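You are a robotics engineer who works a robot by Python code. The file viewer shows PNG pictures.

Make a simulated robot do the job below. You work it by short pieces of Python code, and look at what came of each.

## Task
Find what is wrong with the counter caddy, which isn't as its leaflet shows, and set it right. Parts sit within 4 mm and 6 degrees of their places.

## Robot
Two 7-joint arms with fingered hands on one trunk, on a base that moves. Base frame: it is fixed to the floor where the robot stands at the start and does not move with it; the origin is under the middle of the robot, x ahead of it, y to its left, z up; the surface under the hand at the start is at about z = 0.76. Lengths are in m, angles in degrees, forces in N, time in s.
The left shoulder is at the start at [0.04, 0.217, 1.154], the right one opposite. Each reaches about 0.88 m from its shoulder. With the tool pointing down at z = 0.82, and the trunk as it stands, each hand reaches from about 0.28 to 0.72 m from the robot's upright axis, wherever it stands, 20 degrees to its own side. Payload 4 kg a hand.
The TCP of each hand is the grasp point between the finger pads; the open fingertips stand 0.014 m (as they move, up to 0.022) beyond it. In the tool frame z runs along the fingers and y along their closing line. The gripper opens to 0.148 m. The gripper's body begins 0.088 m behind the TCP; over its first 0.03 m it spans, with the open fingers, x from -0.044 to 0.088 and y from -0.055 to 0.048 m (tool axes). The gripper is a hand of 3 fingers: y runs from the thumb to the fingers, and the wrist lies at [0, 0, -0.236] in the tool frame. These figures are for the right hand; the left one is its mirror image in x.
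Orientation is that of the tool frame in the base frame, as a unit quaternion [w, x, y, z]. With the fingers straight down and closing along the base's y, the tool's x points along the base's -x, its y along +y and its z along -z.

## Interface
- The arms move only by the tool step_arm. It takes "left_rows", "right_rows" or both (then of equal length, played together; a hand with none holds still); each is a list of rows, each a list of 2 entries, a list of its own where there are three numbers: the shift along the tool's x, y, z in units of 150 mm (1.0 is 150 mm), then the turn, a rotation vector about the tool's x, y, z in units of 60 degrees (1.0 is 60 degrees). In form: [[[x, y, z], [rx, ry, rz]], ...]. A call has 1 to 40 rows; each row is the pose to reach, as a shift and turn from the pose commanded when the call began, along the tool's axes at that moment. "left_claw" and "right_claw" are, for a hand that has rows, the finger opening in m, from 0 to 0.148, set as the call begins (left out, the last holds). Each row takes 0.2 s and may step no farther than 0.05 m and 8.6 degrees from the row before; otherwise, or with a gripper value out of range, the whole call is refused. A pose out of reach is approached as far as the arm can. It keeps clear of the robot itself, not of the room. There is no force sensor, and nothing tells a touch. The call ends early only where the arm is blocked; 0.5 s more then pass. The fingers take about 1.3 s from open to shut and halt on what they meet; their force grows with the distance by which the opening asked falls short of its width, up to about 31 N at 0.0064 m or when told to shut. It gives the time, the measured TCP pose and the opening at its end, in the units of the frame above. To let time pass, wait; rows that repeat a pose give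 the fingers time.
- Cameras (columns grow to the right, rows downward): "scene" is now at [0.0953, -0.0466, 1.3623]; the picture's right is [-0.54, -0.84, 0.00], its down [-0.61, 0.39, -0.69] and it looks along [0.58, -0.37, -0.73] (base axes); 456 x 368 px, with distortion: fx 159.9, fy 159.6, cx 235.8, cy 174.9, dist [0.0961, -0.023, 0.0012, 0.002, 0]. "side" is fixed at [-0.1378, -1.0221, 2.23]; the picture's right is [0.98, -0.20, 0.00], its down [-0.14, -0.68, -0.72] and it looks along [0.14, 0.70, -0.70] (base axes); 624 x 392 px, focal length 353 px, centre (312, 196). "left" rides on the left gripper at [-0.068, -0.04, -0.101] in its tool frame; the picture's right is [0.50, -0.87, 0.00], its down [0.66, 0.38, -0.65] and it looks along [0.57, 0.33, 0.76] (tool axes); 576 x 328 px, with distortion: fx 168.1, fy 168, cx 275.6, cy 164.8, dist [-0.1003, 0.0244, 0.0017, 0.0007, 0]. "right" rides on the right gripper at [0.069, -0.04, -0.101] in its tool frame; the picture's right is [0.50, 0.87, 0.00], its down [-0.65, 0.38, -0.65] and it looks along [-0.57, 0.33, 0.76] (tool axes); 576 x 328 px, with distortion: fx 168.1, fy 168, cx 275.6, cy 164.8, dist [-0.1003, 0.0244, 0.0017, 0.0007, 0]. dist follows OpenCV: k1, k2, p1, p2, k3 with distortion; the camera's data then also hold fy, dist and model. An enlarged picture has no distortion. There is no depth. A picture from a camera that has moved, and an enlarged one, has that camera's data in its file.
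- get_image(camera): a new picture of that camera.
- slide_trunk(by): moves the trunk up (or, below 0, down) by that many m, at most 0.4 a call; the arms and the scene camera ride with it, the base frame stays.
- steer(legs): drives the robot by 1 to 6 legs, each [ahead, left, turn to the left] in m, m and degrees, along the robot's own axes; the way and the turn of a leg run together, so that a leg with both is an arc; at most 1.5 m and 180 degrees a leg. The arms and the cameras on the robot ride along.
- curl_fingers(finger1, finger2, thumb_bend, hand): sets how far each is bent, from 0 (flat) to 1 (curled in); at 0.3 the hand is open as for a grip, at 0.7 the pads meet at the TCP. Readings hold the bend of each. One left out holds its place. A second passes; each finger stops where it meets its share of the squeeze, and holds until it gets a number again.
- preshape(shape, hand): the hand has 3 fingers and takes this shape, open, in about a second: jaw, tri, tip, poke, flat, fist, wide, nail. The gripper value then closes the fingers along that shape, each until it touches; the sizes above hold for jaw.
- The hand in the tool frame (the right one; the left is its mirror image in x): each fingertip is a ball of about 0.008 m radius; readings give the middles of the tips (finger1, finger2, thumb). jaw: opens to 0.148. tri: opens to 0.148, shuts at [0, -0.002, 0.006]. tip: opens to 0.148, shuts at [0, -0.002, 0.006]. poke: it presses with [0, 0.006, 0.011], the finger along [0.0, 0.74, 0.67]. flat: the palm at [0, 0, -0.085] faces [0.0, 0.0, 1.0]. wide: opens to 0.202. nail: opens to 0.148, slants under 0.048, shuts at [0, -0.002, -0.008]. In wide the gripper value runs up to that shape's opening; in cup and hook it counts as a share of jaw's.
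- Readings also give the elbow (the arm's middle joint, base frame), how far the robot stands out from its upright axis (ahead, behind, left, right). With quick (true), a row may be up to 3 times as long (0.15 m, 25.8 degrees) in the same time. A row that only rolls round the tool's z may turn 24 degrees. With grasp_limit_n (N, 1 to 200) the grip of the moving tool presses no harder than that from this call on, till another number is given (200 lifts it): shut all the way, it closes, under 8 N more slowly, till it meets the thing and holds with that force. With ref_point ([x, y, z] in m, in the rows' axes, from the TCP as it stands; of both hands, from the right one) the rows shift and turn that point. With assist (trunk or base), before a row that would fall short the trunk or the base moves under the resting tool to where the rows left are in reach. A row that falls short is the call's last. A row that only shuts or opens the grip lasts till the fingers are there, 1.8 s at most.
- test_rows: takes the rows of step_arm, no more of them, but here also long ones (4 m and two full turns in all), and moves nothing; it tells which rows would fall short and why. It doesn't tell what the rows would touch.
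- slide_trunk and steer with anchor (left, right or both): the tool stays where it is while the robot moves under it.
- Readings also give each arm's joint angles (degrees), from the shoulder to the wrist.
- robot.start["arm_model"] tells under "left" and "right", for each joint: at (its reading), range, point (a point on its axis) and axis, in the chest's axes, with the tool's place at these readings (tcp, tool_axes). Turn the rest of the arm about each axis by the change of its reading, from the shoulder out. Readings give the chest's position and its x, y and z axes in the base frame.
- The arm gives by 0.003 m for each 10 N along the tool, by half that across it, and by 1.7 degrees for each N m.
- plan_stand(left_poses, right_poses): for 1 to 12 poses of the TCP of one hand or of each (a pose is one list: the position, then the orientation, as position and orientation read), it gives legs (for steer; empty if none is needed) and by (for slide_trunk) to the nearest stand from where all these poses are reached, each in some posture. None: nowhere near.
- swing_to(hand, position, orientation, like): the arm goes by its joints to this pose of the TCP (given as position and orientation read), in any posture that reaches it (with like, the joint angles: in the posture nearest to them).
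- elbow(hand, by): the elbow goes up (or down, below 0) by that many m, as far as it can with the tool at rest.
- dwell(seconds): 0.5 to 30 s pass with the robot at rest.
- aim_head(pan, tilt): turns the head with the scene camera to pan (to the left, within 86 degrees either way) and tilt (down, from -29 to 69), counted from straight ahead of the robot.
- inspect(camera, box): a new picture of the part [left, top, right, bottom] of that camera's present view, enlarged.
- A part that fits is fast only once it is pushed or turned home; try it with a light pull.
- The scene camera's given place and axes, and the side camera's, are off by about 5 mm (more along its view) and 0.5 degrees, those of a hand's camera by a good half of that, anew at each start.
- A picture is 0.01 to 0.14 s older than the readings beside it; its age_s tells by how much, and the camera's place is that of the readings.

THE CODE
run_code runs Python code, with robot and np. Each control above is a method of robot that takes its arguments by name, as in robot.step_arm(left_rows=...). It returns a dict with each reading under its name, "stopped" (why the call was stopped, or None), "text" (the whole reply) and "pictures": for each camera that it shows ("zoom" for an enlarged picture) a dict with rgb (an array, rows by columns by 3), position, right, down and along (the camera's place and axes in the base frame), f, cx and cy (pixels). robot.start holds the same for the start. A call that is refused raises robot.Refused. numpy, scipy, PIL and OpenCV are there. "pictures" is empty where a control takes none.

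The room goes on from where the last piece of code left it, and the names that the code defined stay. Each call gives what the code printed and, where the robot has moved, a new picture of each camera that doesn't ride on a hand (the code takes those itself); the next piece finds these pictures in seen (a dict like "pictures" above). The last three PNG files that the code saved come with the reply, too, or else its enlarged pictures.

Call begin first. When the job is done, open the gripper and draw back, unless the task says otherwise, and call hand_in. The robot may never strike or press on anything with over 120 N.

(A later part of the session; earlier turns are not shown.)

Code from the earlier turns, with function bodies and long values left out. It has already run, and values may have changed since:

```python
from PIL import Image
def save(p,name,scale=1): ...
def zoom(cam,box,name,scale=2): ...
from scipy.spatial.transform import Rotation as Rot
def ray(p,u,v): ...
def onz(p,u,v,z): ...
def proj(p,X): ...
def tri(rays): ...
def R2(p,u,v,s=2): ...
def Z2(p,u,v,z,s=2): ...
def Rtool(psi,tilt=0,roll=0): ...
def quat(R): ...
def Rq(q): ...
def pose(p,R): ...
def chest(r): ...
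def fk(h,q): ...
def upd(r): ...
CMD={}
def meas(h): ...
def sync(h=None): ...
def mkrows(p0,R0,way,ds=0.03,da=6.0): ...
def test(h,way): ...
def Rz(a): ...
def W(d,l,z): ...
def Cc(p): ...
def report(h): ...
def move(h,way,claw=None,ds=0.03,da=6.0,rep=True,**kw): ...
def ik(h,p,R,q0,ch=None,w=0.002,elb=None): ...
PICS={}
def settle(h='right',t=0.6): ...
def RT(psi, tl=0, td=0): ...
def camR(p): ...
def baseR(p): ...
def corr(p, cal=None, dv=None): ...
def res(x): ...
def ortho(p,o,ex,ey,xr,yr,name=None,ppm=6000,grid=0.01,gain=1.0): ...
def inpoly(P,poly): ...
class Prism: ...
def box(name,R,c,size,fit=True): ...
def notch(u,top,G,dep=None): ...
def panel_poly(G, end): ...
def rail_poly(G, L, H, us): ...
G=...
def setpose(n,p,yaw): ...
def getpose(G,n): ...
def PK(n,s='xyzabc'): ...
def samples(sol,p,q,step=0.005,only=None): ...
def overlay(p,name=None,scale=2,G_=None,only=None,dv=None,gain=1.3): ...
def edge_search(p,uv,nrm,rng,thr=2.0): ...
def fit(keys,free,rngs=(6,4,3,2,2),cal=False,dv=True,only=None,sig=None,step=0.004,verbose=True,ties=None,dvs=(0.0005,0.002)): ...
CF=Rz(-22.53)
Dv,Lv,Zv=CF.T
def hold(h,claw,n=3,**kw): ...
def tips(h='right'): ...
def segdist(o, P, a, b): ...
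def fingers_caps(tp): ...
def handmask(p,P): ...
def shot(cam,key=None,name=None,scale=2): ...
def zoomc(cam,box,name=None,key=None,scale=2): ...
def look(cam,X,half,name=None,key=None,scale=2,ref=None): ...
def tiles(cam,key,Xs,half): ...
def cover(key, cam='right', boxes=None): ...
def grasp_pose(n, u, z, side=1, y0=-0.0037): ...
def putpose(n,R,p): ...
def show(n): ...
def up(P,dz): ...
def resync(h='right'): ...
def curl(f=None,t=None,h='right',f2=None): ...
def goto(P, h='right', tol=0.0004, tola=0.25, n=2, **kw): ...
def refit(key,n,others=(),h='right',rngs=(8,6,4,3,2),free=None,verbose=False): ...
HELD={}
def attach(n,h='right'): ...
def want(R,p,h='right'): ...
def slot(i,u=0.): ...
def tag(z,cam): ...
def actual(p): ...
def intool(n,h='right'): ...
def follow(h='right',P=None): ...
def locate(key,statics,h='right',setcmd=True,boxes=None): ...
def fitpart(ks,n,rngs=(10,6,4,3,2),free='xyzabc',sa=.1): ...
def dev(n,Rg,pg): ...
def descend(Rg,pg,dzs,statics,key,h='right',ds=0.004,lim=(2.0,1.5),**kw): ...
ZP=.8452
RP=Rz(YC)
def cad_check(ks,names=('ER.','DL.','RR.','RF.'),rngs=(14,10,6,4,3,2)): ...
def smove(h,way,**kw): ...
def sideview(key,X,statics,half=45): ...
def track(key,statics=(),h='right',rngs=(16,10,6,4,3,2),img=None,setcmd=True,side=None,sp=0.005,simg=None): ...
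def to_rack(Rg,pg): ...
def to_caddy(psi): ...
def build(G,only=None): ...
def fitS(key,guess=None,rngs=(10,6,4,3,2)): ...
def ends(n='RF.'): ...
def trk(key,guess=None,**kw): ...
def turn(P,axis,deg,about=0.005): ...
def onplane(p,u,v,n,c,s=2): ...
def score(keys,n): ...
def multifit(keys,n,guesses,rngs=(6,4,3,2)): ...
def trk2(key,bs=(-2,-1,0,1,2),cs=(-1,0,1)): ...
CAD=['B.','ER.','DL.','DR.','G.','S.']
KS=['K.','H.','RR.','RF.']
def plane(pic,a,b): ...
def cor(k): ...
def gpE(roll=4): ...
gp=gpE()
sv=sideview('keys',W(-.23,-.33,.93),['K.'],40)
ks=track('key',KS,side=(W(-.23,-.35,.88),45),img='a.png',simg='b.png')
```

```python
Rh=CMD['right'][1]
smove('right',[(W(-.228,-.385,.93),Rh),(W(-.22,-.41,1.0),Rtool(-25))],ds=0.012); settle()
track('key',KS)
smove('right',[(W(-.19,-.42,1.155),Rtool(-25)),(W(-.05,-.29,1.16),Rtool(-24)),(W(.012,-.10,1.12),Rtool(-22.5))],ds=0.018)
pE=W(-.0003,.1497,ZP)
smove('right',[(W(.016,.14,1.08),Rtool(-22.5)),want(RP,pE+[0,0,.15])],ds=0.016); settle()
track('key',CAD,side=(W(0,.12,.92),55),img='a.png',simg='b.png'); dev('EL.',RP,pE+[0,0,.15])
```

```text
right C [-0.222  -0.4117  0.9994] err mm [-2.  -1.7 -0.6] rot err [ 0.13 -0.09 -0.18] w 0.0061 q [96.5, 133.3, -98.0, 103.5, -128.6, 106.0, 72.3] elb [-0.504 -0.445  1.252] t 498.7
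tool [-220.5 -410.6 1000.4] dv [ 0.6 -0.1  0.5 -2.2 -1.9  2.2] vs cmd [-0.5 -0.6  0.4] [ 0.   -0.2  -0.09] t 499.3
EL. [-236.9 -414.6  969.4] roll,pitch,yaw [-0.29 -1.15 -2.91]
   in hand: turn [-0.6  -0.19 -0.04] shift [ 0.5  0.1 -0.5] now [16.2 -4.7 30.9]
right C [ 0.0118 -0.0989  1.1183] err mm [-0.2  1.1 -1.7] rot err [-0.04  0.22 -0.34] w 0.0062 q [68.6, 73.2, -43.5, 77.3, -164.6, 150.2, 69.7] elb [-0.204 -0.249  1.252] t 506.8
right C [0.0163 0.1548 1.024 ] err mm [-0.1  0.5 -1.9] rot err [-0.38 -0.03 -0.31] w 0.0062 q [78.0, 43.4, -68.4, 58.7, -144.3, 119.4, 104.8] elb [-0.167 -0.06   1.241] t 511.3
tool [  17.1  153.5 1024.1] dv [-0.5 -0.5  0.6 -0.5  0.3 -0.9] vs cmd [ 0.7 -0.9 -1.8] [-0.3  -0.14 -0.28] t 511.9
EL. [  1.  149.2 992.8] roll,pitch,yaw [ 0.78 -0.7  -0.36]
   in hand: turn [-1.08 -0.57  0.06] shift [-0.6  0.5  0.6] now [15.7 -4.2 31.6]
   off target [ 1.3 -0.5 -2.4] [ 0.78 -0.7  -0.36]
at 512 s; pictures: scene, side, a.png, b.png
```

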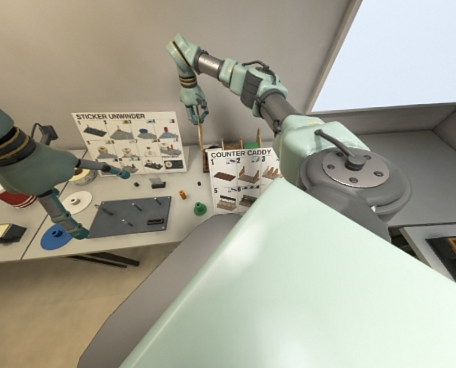

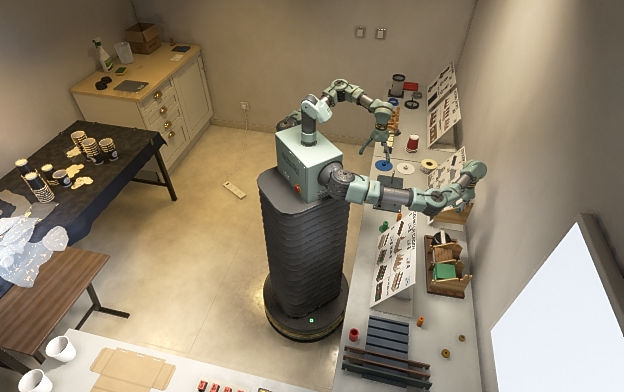

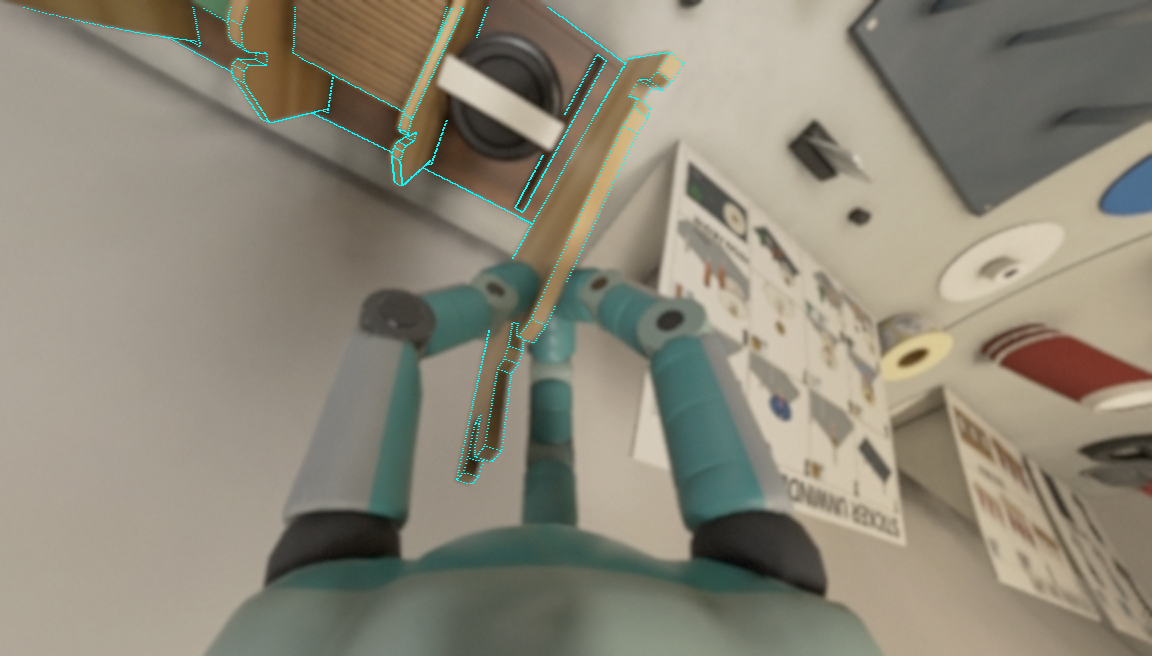

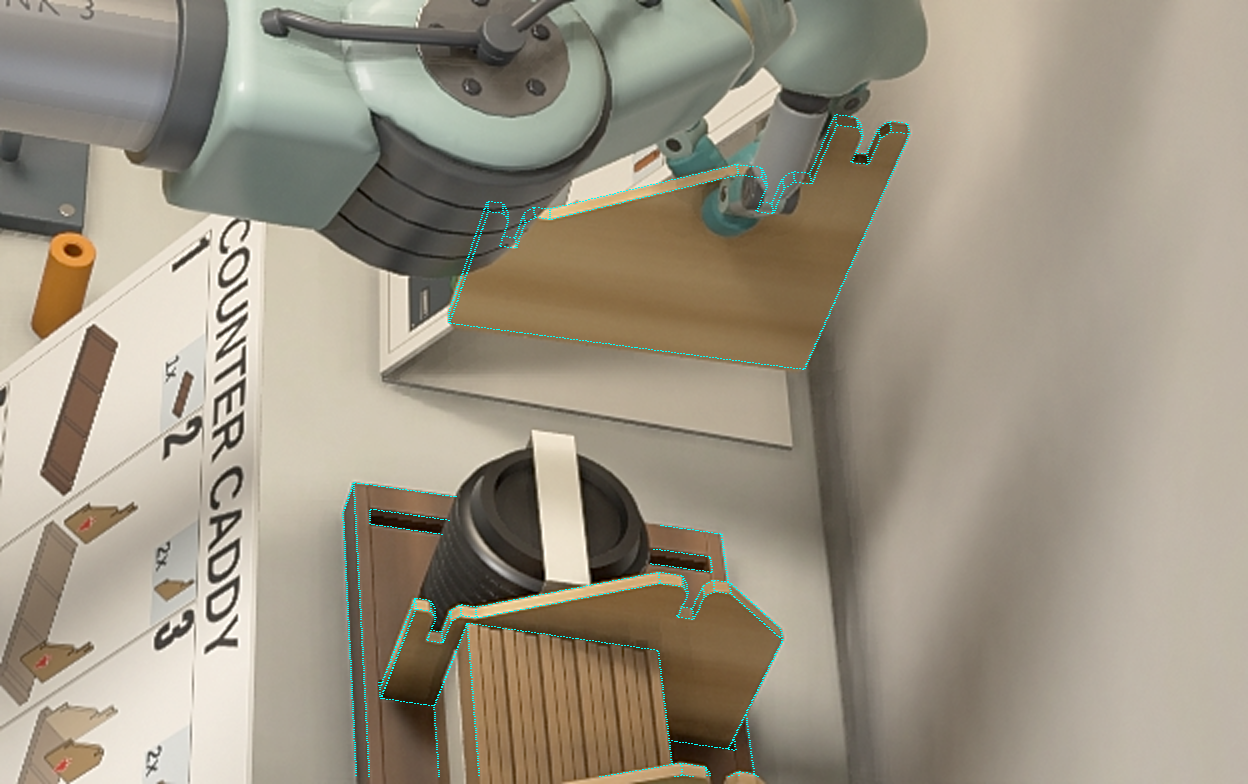

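```python
pE2=W(-.0003,.151,ZP)
ok=descend(RP,pE2,[.108,.085,.05],CAD,'key',side=(W(0,.12,.87),48),lim=(2.0,1.5),sp=.002,ds=0.008)
pE=W(-.0003,.1499,ZP)
if ok: ok=descend(RP,pE,[.024,.014],CAD,'key',side=(W(0,.12,.84),42),lim=(2.0,1.5),sp=.001,ds=0.006)
overlay(PICS['key'],'a.png',2); overlay(PICS['keys'],'b.png',2)
print(ok); report('right')
```

```text
tool [ 16.4 156.2 984.8] dv [-1.  -0.3  0.5 -0.3  1.  -0.8] vs cmd [0.2 0.4 0.6] [0.34 0.22 0.18] t 513.9
EL. [ -0.5 151.6 953.5] roll,pitch,yaw [ 0.44 -0.02  0.05]
   in hand: turn [-0.1  -0.24  0.13] shift [0.3 0.1 0.4] now [16.  -4.1 31.9]
   off target [-0.2  0.6  0.3] [ 0.44 -0.02  0.05]
tool [ 16.2 155.2 961.5] dv [-1.  -0.4  0.7 -0.4  0.7 -0.9] vs cmd [-0.5 -0.5 -0.1] [-0.08  0.06  0.13] t 515.4
EL. [ -0.7 149.6 930.6] roll,pitch,yaw [-1.56  0.62 -0.35]
   in hand: turn [1.46 0.58 0.5 ] shift [-0.  -0.8 -0.4] now [16.  -4.9 31.5]
   off target [-0.4 -1.4  0.4] [-1.56  0.62 -0.34]
HALT at 0.085
False
right C [0.017  0.1556 0.9601] err mm [ 0.9  0.4 -1.4] rot err [ 0.01 -0.02  0.06] w 0.0062 q [72.0, 40.4, -67.0, 53.2, -143.6, 112.5, 105.1] elb [-0.174 -0.047  1.205] t 515.4
at 515 s; pictures: scene, side, a.png, b.png
```

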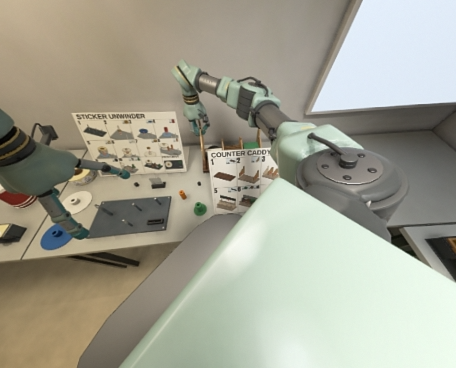

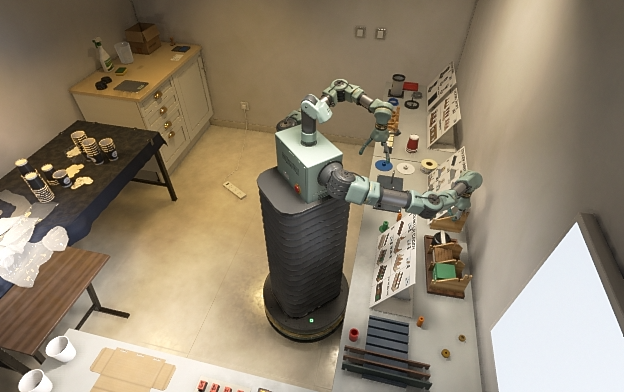

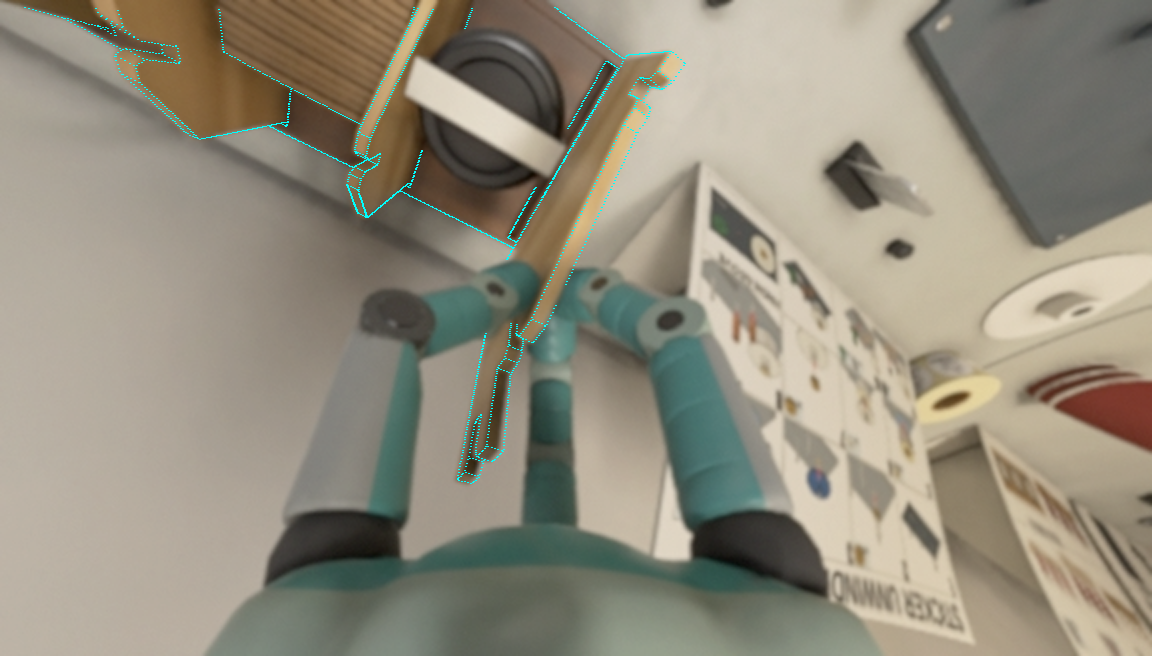

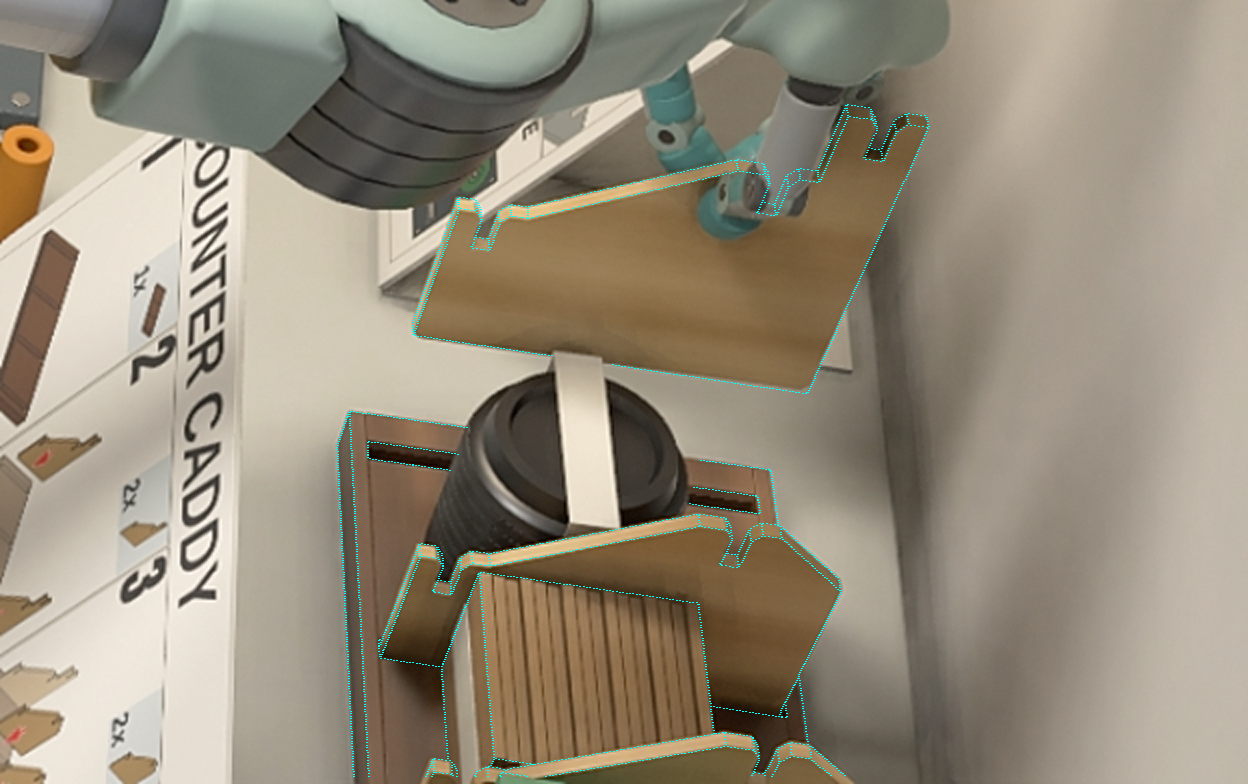

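```python
for i in range(3):
    settle('right',1.0); track('key',CAD,side=(W(0,.12,.87),48),sp=.002); tips('right')
overlay(PICS['key'],'a.png',2); overlay(PICS['keys'],'b.png',2)
```

```text
tool [ 16.2 155.1 961.6] dv [-1.  -0.5  0.7 -0.3  0.7 -0.9] vs cmd [ 0.1 -0.1  0.1] [ 0.   -0.   -0.01] t 516.4
EL. [ -0.7 149.5 930.7] roll,pitch,yaw [-1.55  0.61 -0.34]
   in hand: turn [-0.   -0.01 -0.01] shift [ 0. -0. -0.] now [16.  -4.9 31.5]
0.0062 [0.71, 0.71, 0.67] [[0.0055, 0.0046, 0.005], [-0.0062, 0.0039, 0.005], [0.0003, -0.0125, 0.006]]
tool [ 16.3 155.1 961.6] dv [-1.  -0.4  0.7 -0.4  0.7 -0.5] vs cmd [ 0.1  0.  -0. ] [-0.01 -0.01 -0.03] t 517.4
EL. [ -0.7 149.5 930.6] roll,pitch,yaw [-1.55  0.6  -0.37]
   in hand: turn [-0.01  0.   -0.  ] shift [0. 0. 0.] now [16.  -4.9 31.5]
0.0062 [0.71, 0.71, 0.67] [[0.0055, 0.0046, 0.005], [-0.0062, 0.0039, 0.005], [0.0003, -0.0125, 0.006]]
tool [ 16.2 155.1 961.6] dv [-1.  -0.5  0.7 -0.3  0.6 -0.9] vs cmd [-0.1  0.   0. ] [0.01 0.   0.03] t 518.4
EL. [ -0.7 149.5 930.7] roll,pitch,yaw [-1.56  0.62 -0.35]
   in hand: turn [0.02 0.02 0.02] shift [-0. -0. -0.] now [16.  -4.9 31.5]
0.0062 [0.71, 0.71, 0.67] [[0.0055, 0.0046, 0.005], [-0.0062, 0.0039, 0.005], [0.0003, -0.0125, 0.006]]
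at 518 s; pictures: scene, side, a.png, b.png
```

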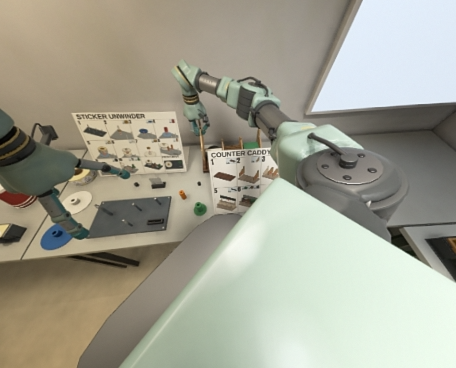

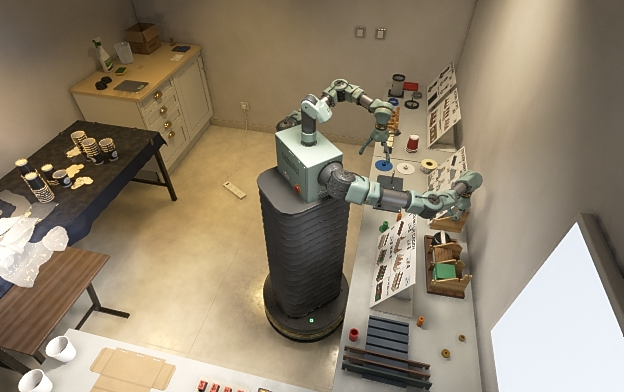

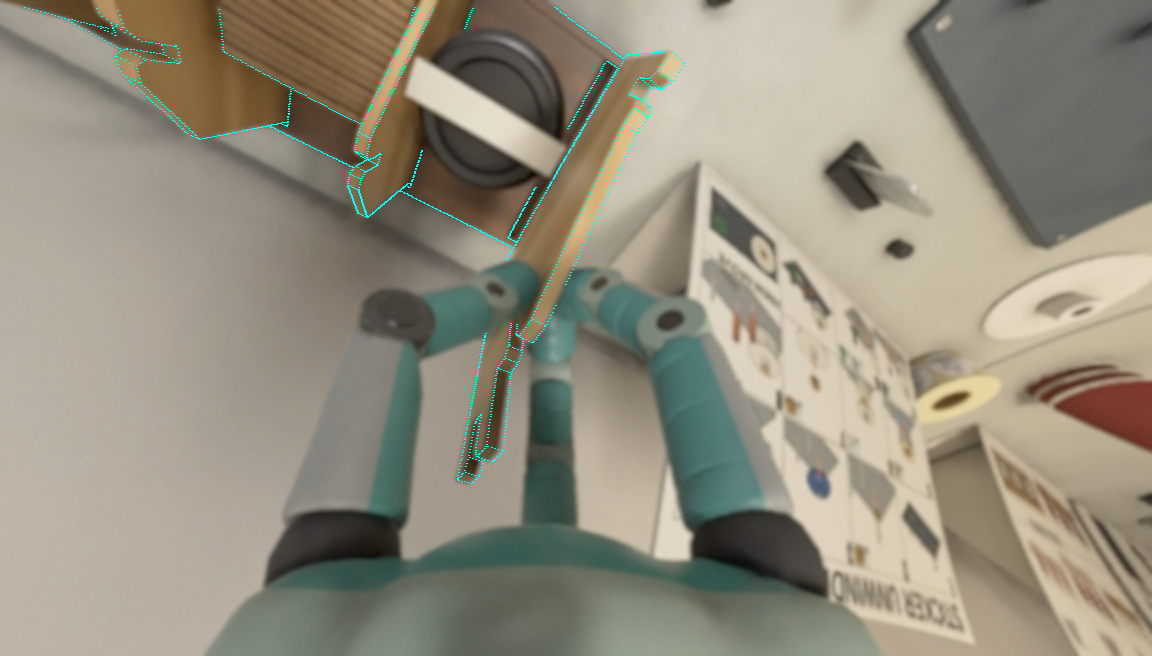

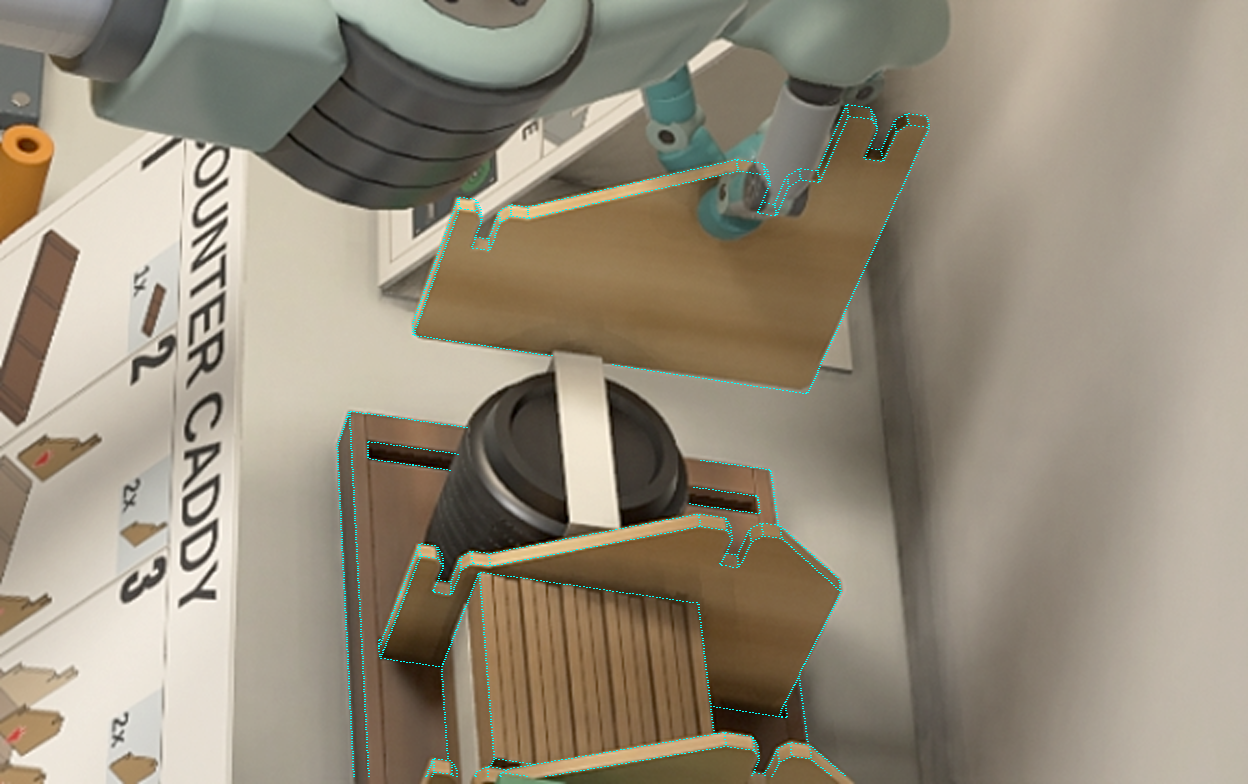

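```python
n,R1,p1=HELD['right']; print('now',score(['key','keys']+[k for k in ks if k in PICS and k not in('key','keys')],'EL.'))
R0=Rot.from_rotvec(np.radians([1.46,.58,.5])).as_matrix().T@R1; p0=p1-np.array([0,-.0008,-.0004])
HE=(n,R0,p0); HELD['right']=HE
ks=locate('key',CAD); follow('right'); show('EL.'); sv=sideview('keys',W(0,.12,.87),CAD,48)
print(score(ks+[sv],'EL.'))
overlay(PICS['key'],'a.png',2); overlay(PICS['keys'],'b.png',2)
print(ks)
overlay(PICS[ks[1]],'c.png',2)
```

```text
now 0.6048878291859957
Traceback (most recent call last):
  File "code40", line 26, in locate
    ks=cover(key,h,boxes)
  File "code30", line 47, in cover
    shot(cam,key)
    ~~~~^^^^^^^^^
  File "code30", line 29, in shot
    p=tag(robot.get_image(camera=cam)['pictures'][cam],cam)
  File "code40", line 9, in tag
    if cam in HE:
       ^^^^^^^^^
ValueError: The truth value of an array with more than one element is ambiguous. Use a.any() or a.all()
at 518 s; pictures: none, as the robot has not moved
```

```python
HELD_E=HE
q=PICS['key']; HE={'right':(q['tcp'][1].T@(np.array(q['position'])-q['tcp'][0]), q['tcp'][1].T@camR(q))}; print(HE)
HELD['right']=HELD_E
ks=locate('key',CAD); follow('right'); show('EL.'); sv=sideview('keys',W(0,.12,.87),CAD,48)
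print(score(ks+[sv],'EL.'))
overlay(PICS['key'],'a.png',2); overlay(PICS['keys'],'b.png',2)
print(ks)
overlay(PICS[ks[1]],'c.png',2)
```

```text
{'right': (array([ 0.0687, -0.0399, -0.1018]), array([[ 0.4996, -0.6554, -0.5664],
       [ 0.8662,  0.3777,  0.327 ],
       [-0.0004, -0.654 ,  0.7565]]))}
tool [ 16.2 155.1 961.6] dv [-1.  -0.5  0.7 -0.3  0.6 -0.9] vs cmd [ 0. -0. -0.] [-0.  0.  0.] t 518.4
EL. [ -0.7 150.3 930.2] roll,pitch,yaw [-0.08  0.07  0.12]
0.6436388843238499
['key_0', 'key_1', 'key_2', 'key_3', 'key_4', 'key_5']
at 518 s; pictures: a.png, b.png, c.png
```

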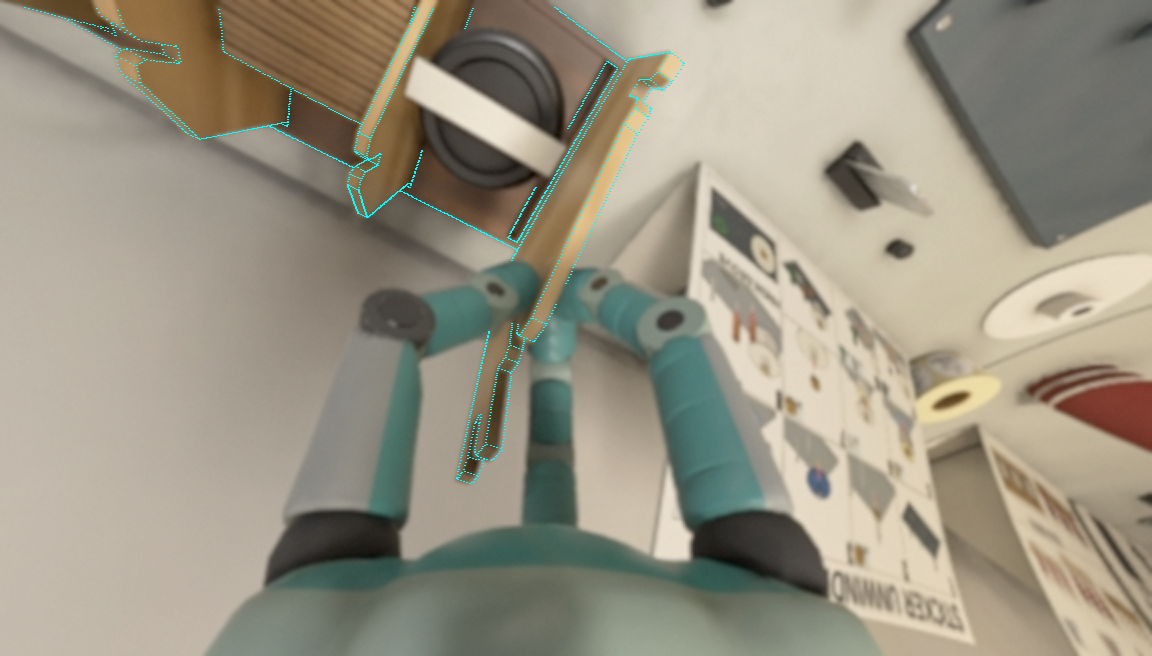

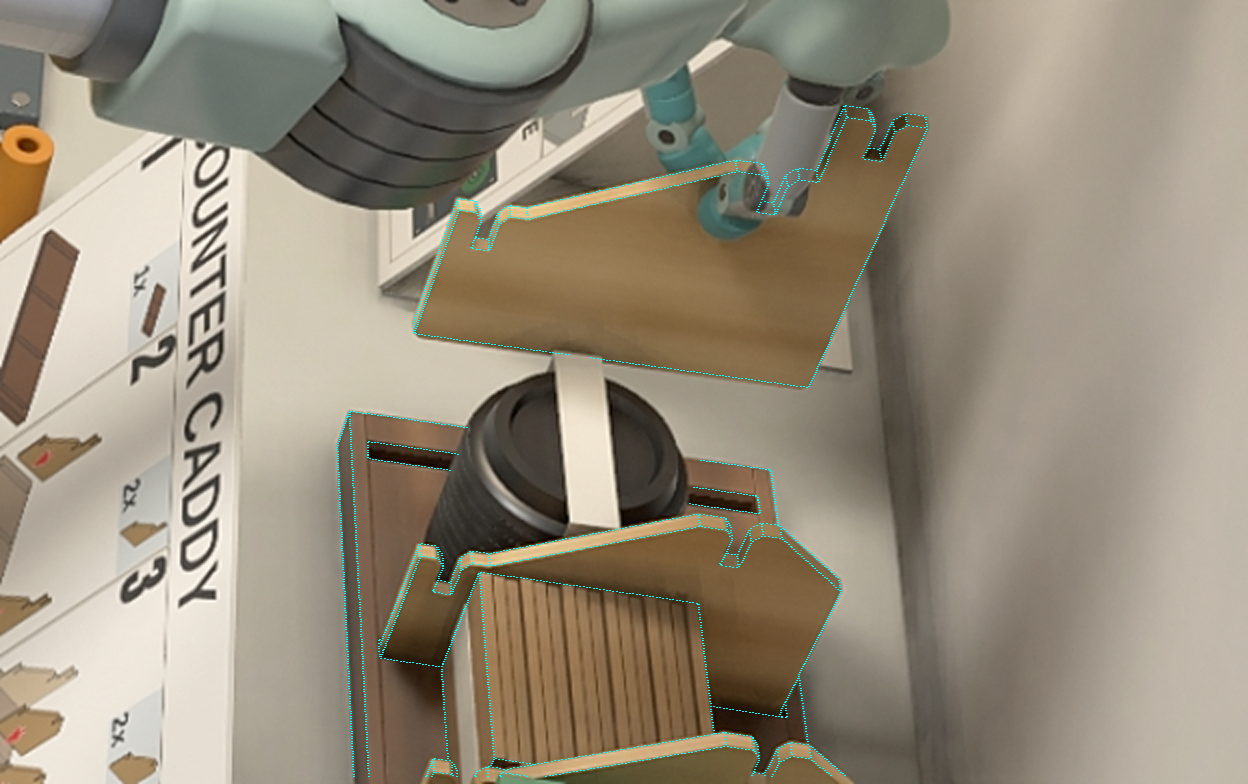

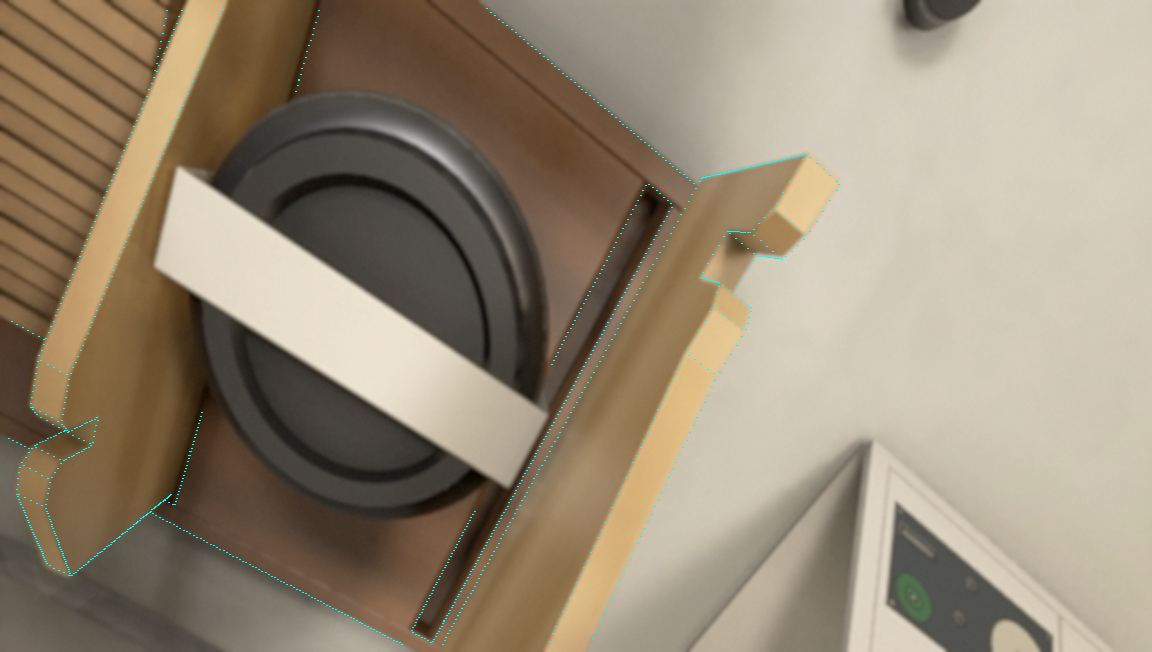

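```python
pE=W(-.0003,.1499,ZP)
ok=descend(RP,pE,[.05,.026,.014],CAD,'key',side=(W(0,.12,.84),42),lim=(2.0,1.2),sp=.001,ds=0.006,rngs=(3,2,2))
overlay(PICS['key'],'a.png',2); overlay(PICS['keys'],'b.png',2); overlay(PICS['key_1'],'c.png',2)
print(ok); report('right')
```

```text
tool [ 16.5 154.3 925.4] dv [-1.1 -0.5  0.1 -0.8  0.7 -0.1] vs cmd [-0.1 -0.3 -1.2] [-0.14  0.19 -0.35] t 520.7
EL. [ -0.4 149.5 894.9] roll,pitch,yaw [-0.13  0.29 -0.29]
   in hand: turn [-0.02  0.1  -0.07] shift [-0.1 -0.1 -0.8] now [15.9 -4.2 31.2]
   off target [-0.1 -0.4 -0.3] [-0.13  0.29 -0.29]
tool [ 17.  155.5 902.7] dv [-0.4 -0.5  0.7 -1.1 -0.6  0. ] vs cmd [0.5 0.8 0.9] [-0.12 -0.03  0.16] t 522.4
EL. [  0.1 150.6 872.3] roll,pitch,yaw [-0.03 -0.17  0.16]
   in hand: turn [-0.09 -0.14  0.  ] shift [ 0.2 -0.  -0.2] now [16.1 -4.3 31. ]
   off target [0.4 0.7 1.1] [-0.03 -0.17  0.16]
tool [ 15.8 154.4 889.8] dv [-0.6 -0.8  0.1 -1.4  0.  -0.7] vs cmd [-0.9 -0.4  0.2] [-0.09 -0.21  0.12] t 524.7
EL. [ -1.  149.4 859.3] roll,pitch,yaw [-0.01 -0.21  0.15]
   in hand: turn [-0.08 -0.   -0.04] shift [-0.1  0.1  0.1] now [15.9 -4.2 31.1]
   off target [-0.7 -0.5  0.1] [-0.01 -0.21  0.15]
True
right C [0.0161 0.156  0.8891] err mm [ 0.4  1.6 -0.7] rot err [0.03 0.09 0.02] w 0.0062 q [65.5, 36.7, -64.6, 46.1, -142.6, 102.7, 106.0] elb [-0.186 -0.032  1.172] t 524.7
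at 525 s; pictures: scene, side, a.png, b.png, c.png
```

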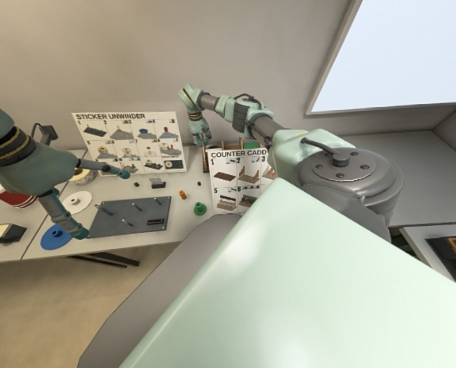

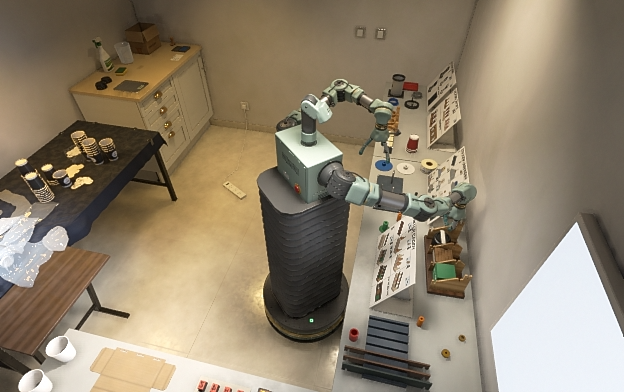

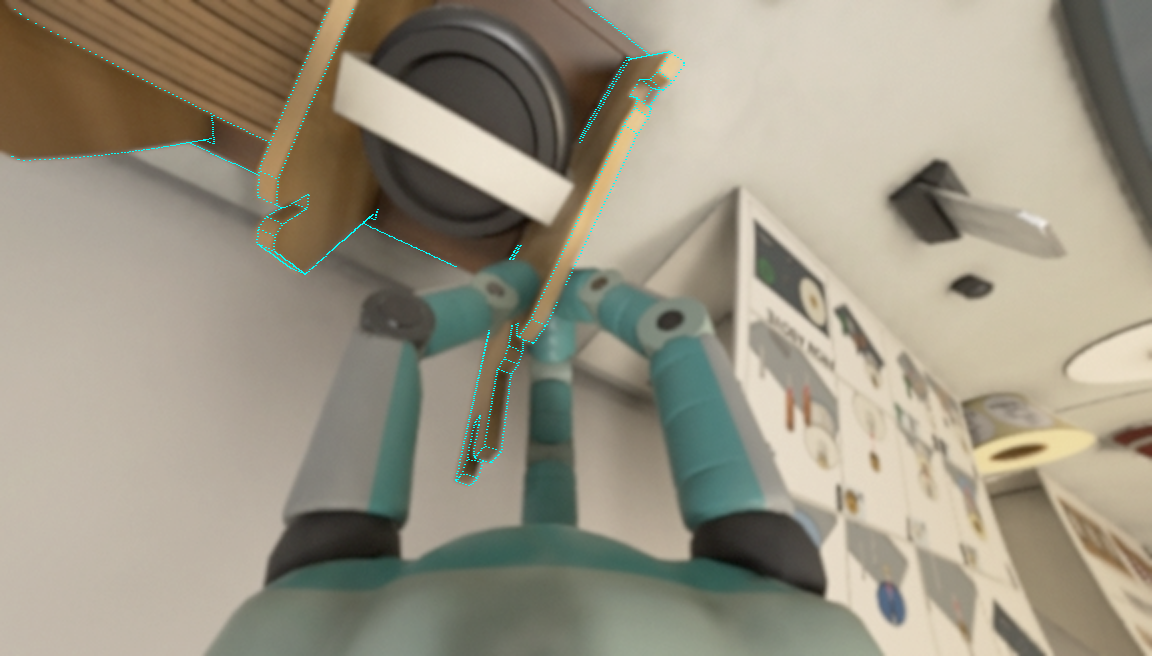

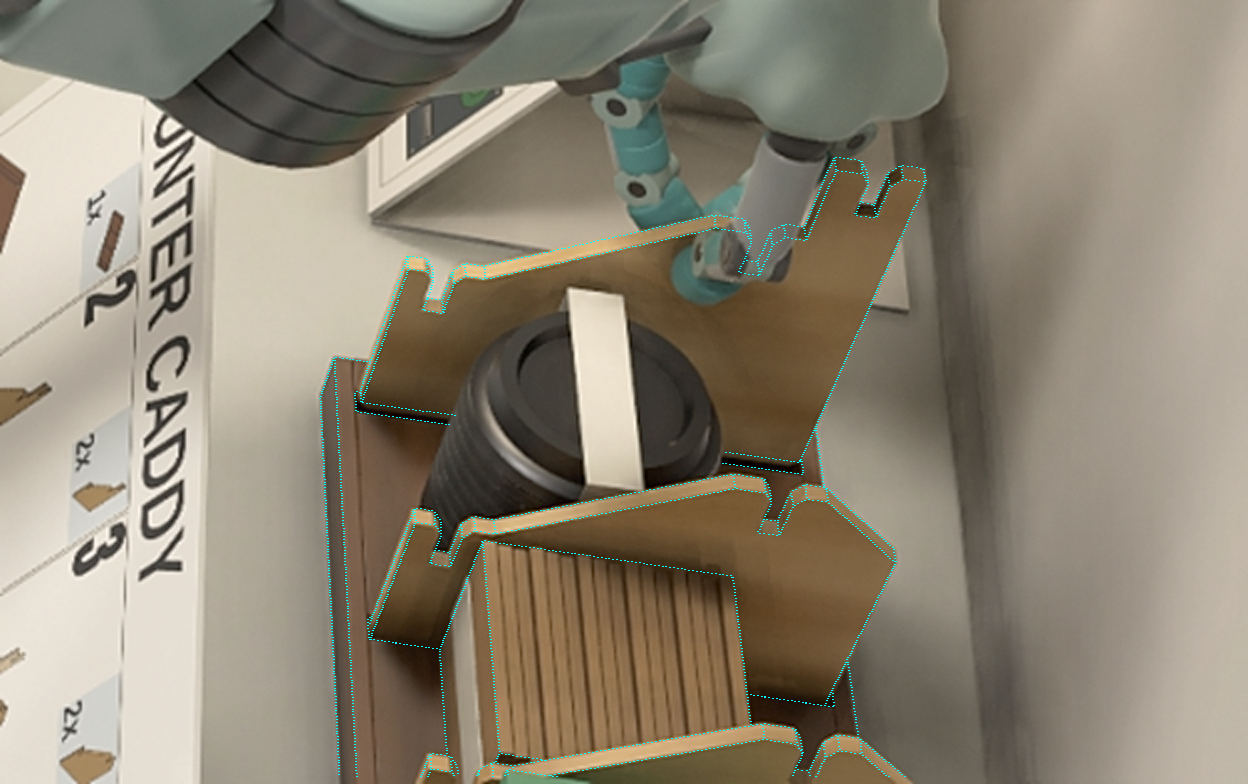

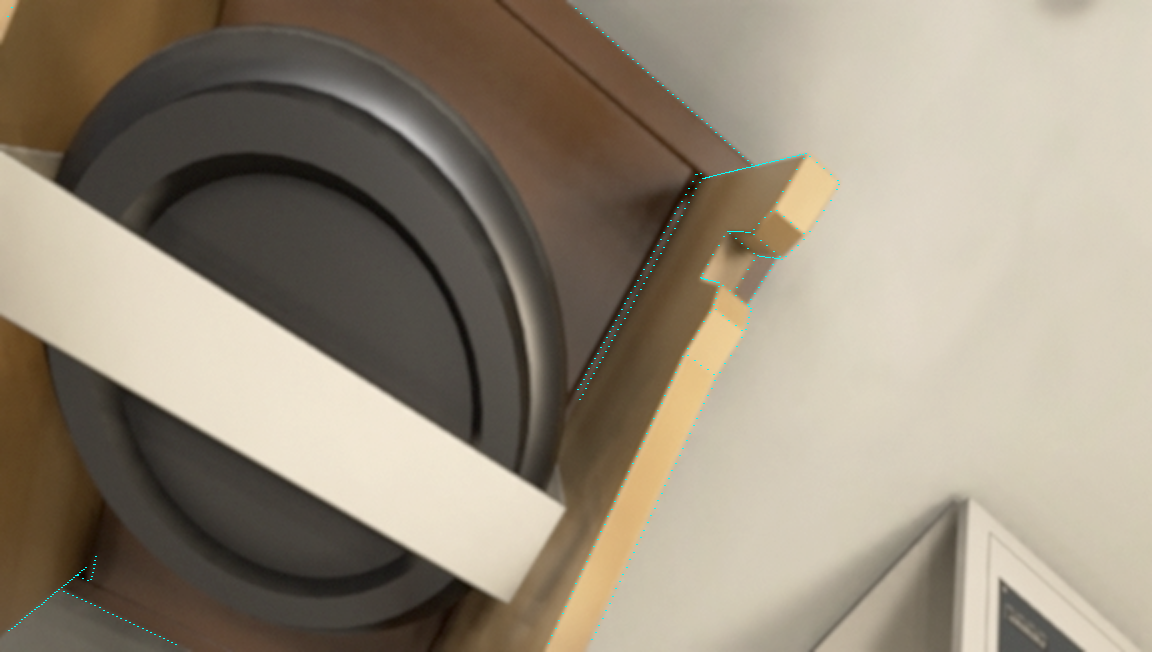

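```python
pE=W(-.0001,.1499,ZP)
ok=descend(RP,pE,[.0075,.002,-.0002],CAD,'key',side=(W(0,.12,.84),42),lim=(1.8,1.2),sp=.001,ds=0.002,rngs=(4,3,2))
overlay(PICS['key'],'a.png',2); overlay(PICS['keys'],'b.png',2)
print(ok); report('right'); tips('right')
```

```text
tool [ 16.  154.6 885.3] dv [-0.4 -0.5  0.7 -1.2 -0.2  0.4] vs cmd [-0.8 -0.2  2.1] [-0.   -0.1  -0.35] t 526.3
EL. [ -0.7 149.4 855.2] roll,pitch,yaw [-0.51 -1.15  0.21]
   in hand: turn [ 0.53 -1.05 -0.52] shift [-0.1 -0.4 -0.4] now [15.8 -4.6 30.7]
   off target [-0.6 -0.5  2.5] [-0.51 -1.15  0.2 ]
HALT at 0.0075
False
right C [0.0163 0.1564 0.8845] err mm [ 0.3  1.8 -0.8] rot err [ 0.12 -0.   -0.06] w 0.006 q [65.4, 35.8, -64.4, 44.0, -142.4, 101.9, 105.7] elb [-0.186 -0.029  1.169] t 526.3
0.006 [0.71, 0.71, 0.67] [[0.0055, 0.0046, 0.005], [-0.005, 0.0039, 0.0038], [0.0003, -0.0125, 0.006]]
at 526 s; pictures: scene, side, a.png, b.png
```

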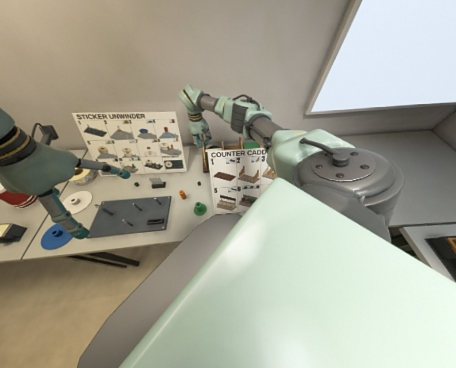

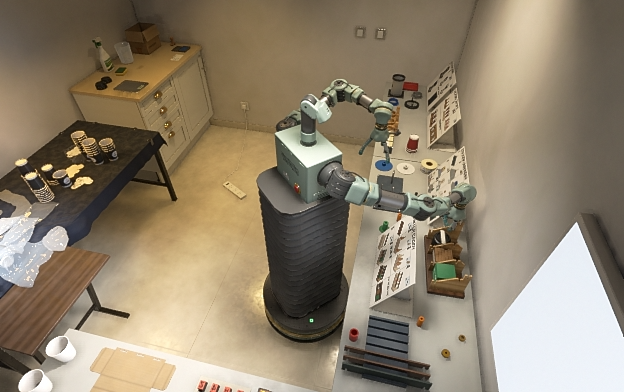

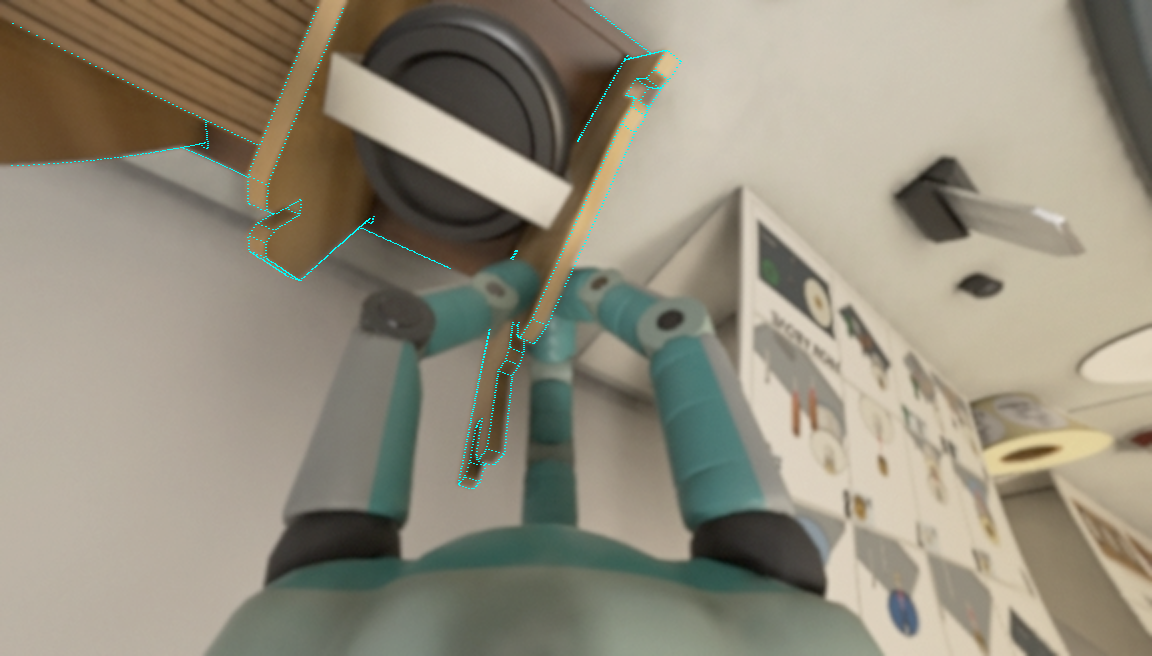

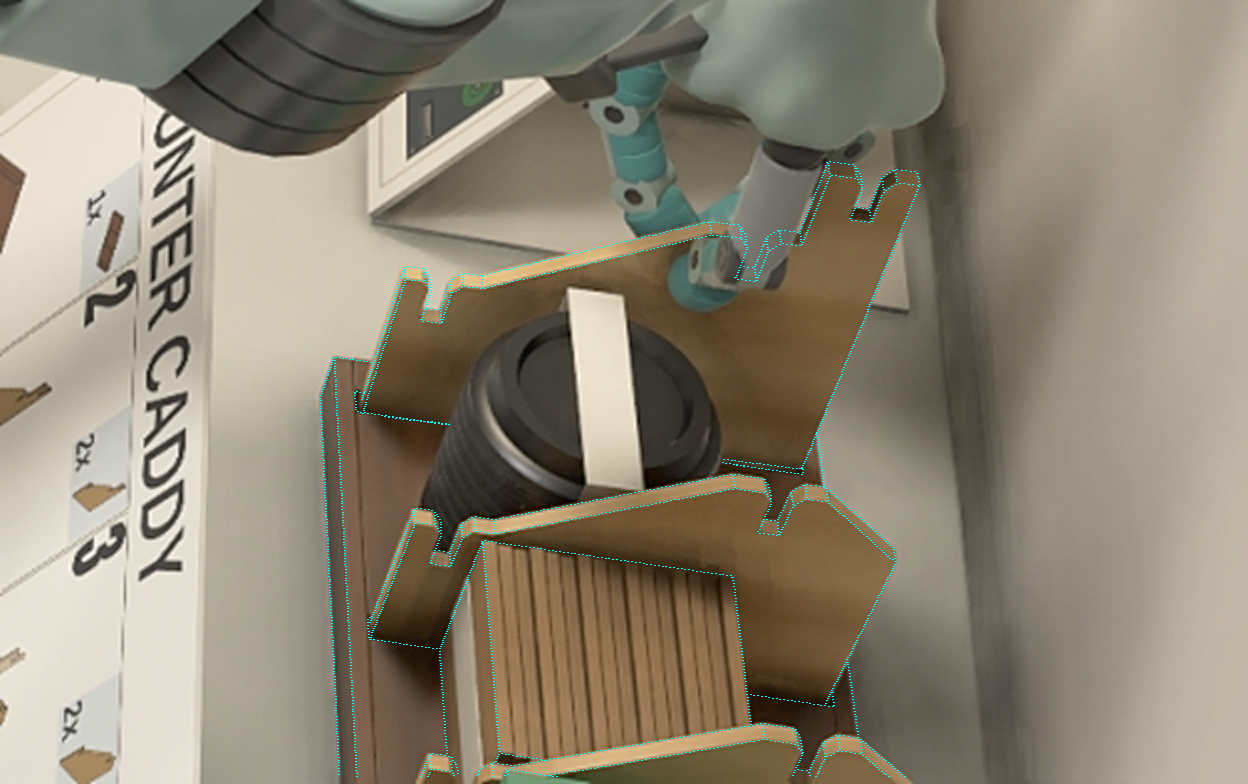

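```python
a=look('side',W(.07,.15,.785),9,None,'t1'); b=look('side',W(-.07,.15,.785),9,None,'t2')
A=np.hstack([PICS['t1']['rgb'],PICS['t2']['rgb']])
move('right',up(CMD['right'],0.004),ds=0.002,rep=False); settle()
ks=track('key',CAD,side=(W(0,.12,.84),42),sp=.001,rngs=(4,3,2))
a=look('side',W(.07,.15,.785),9,None,'t3'); b=look('side',W(-.07,.15,.785),9,None,'t4')
B=np.hstack([PICS['t3']['rgb'],PICS['t4']['rgb']])
im=np.vstack([A,B]).astype(float); im=255*(im/255)**0.6
Image.fromarray(im.astype(np.uint8)).save('a.png')
```

```text
tool [ 17.5 154.2 887.5] dv [-0.6 -0.6  0.6 -1.5  0.8 -0.4] vs cmd [ 1.6 -0.4 -1.8] [ 0.07 -0.08  0.07] t 527.6
EL. [  0.8 149.3 857.2] roll,pitch,yaw [ 0.13 -0.34  0.03]
   in hand: turn [-0.58  0.89  0.21] shift [0.1 0.3 0.2] now [15.9 -4.4 30.9]
at 528 s; pictures: scene, side, a.png
```

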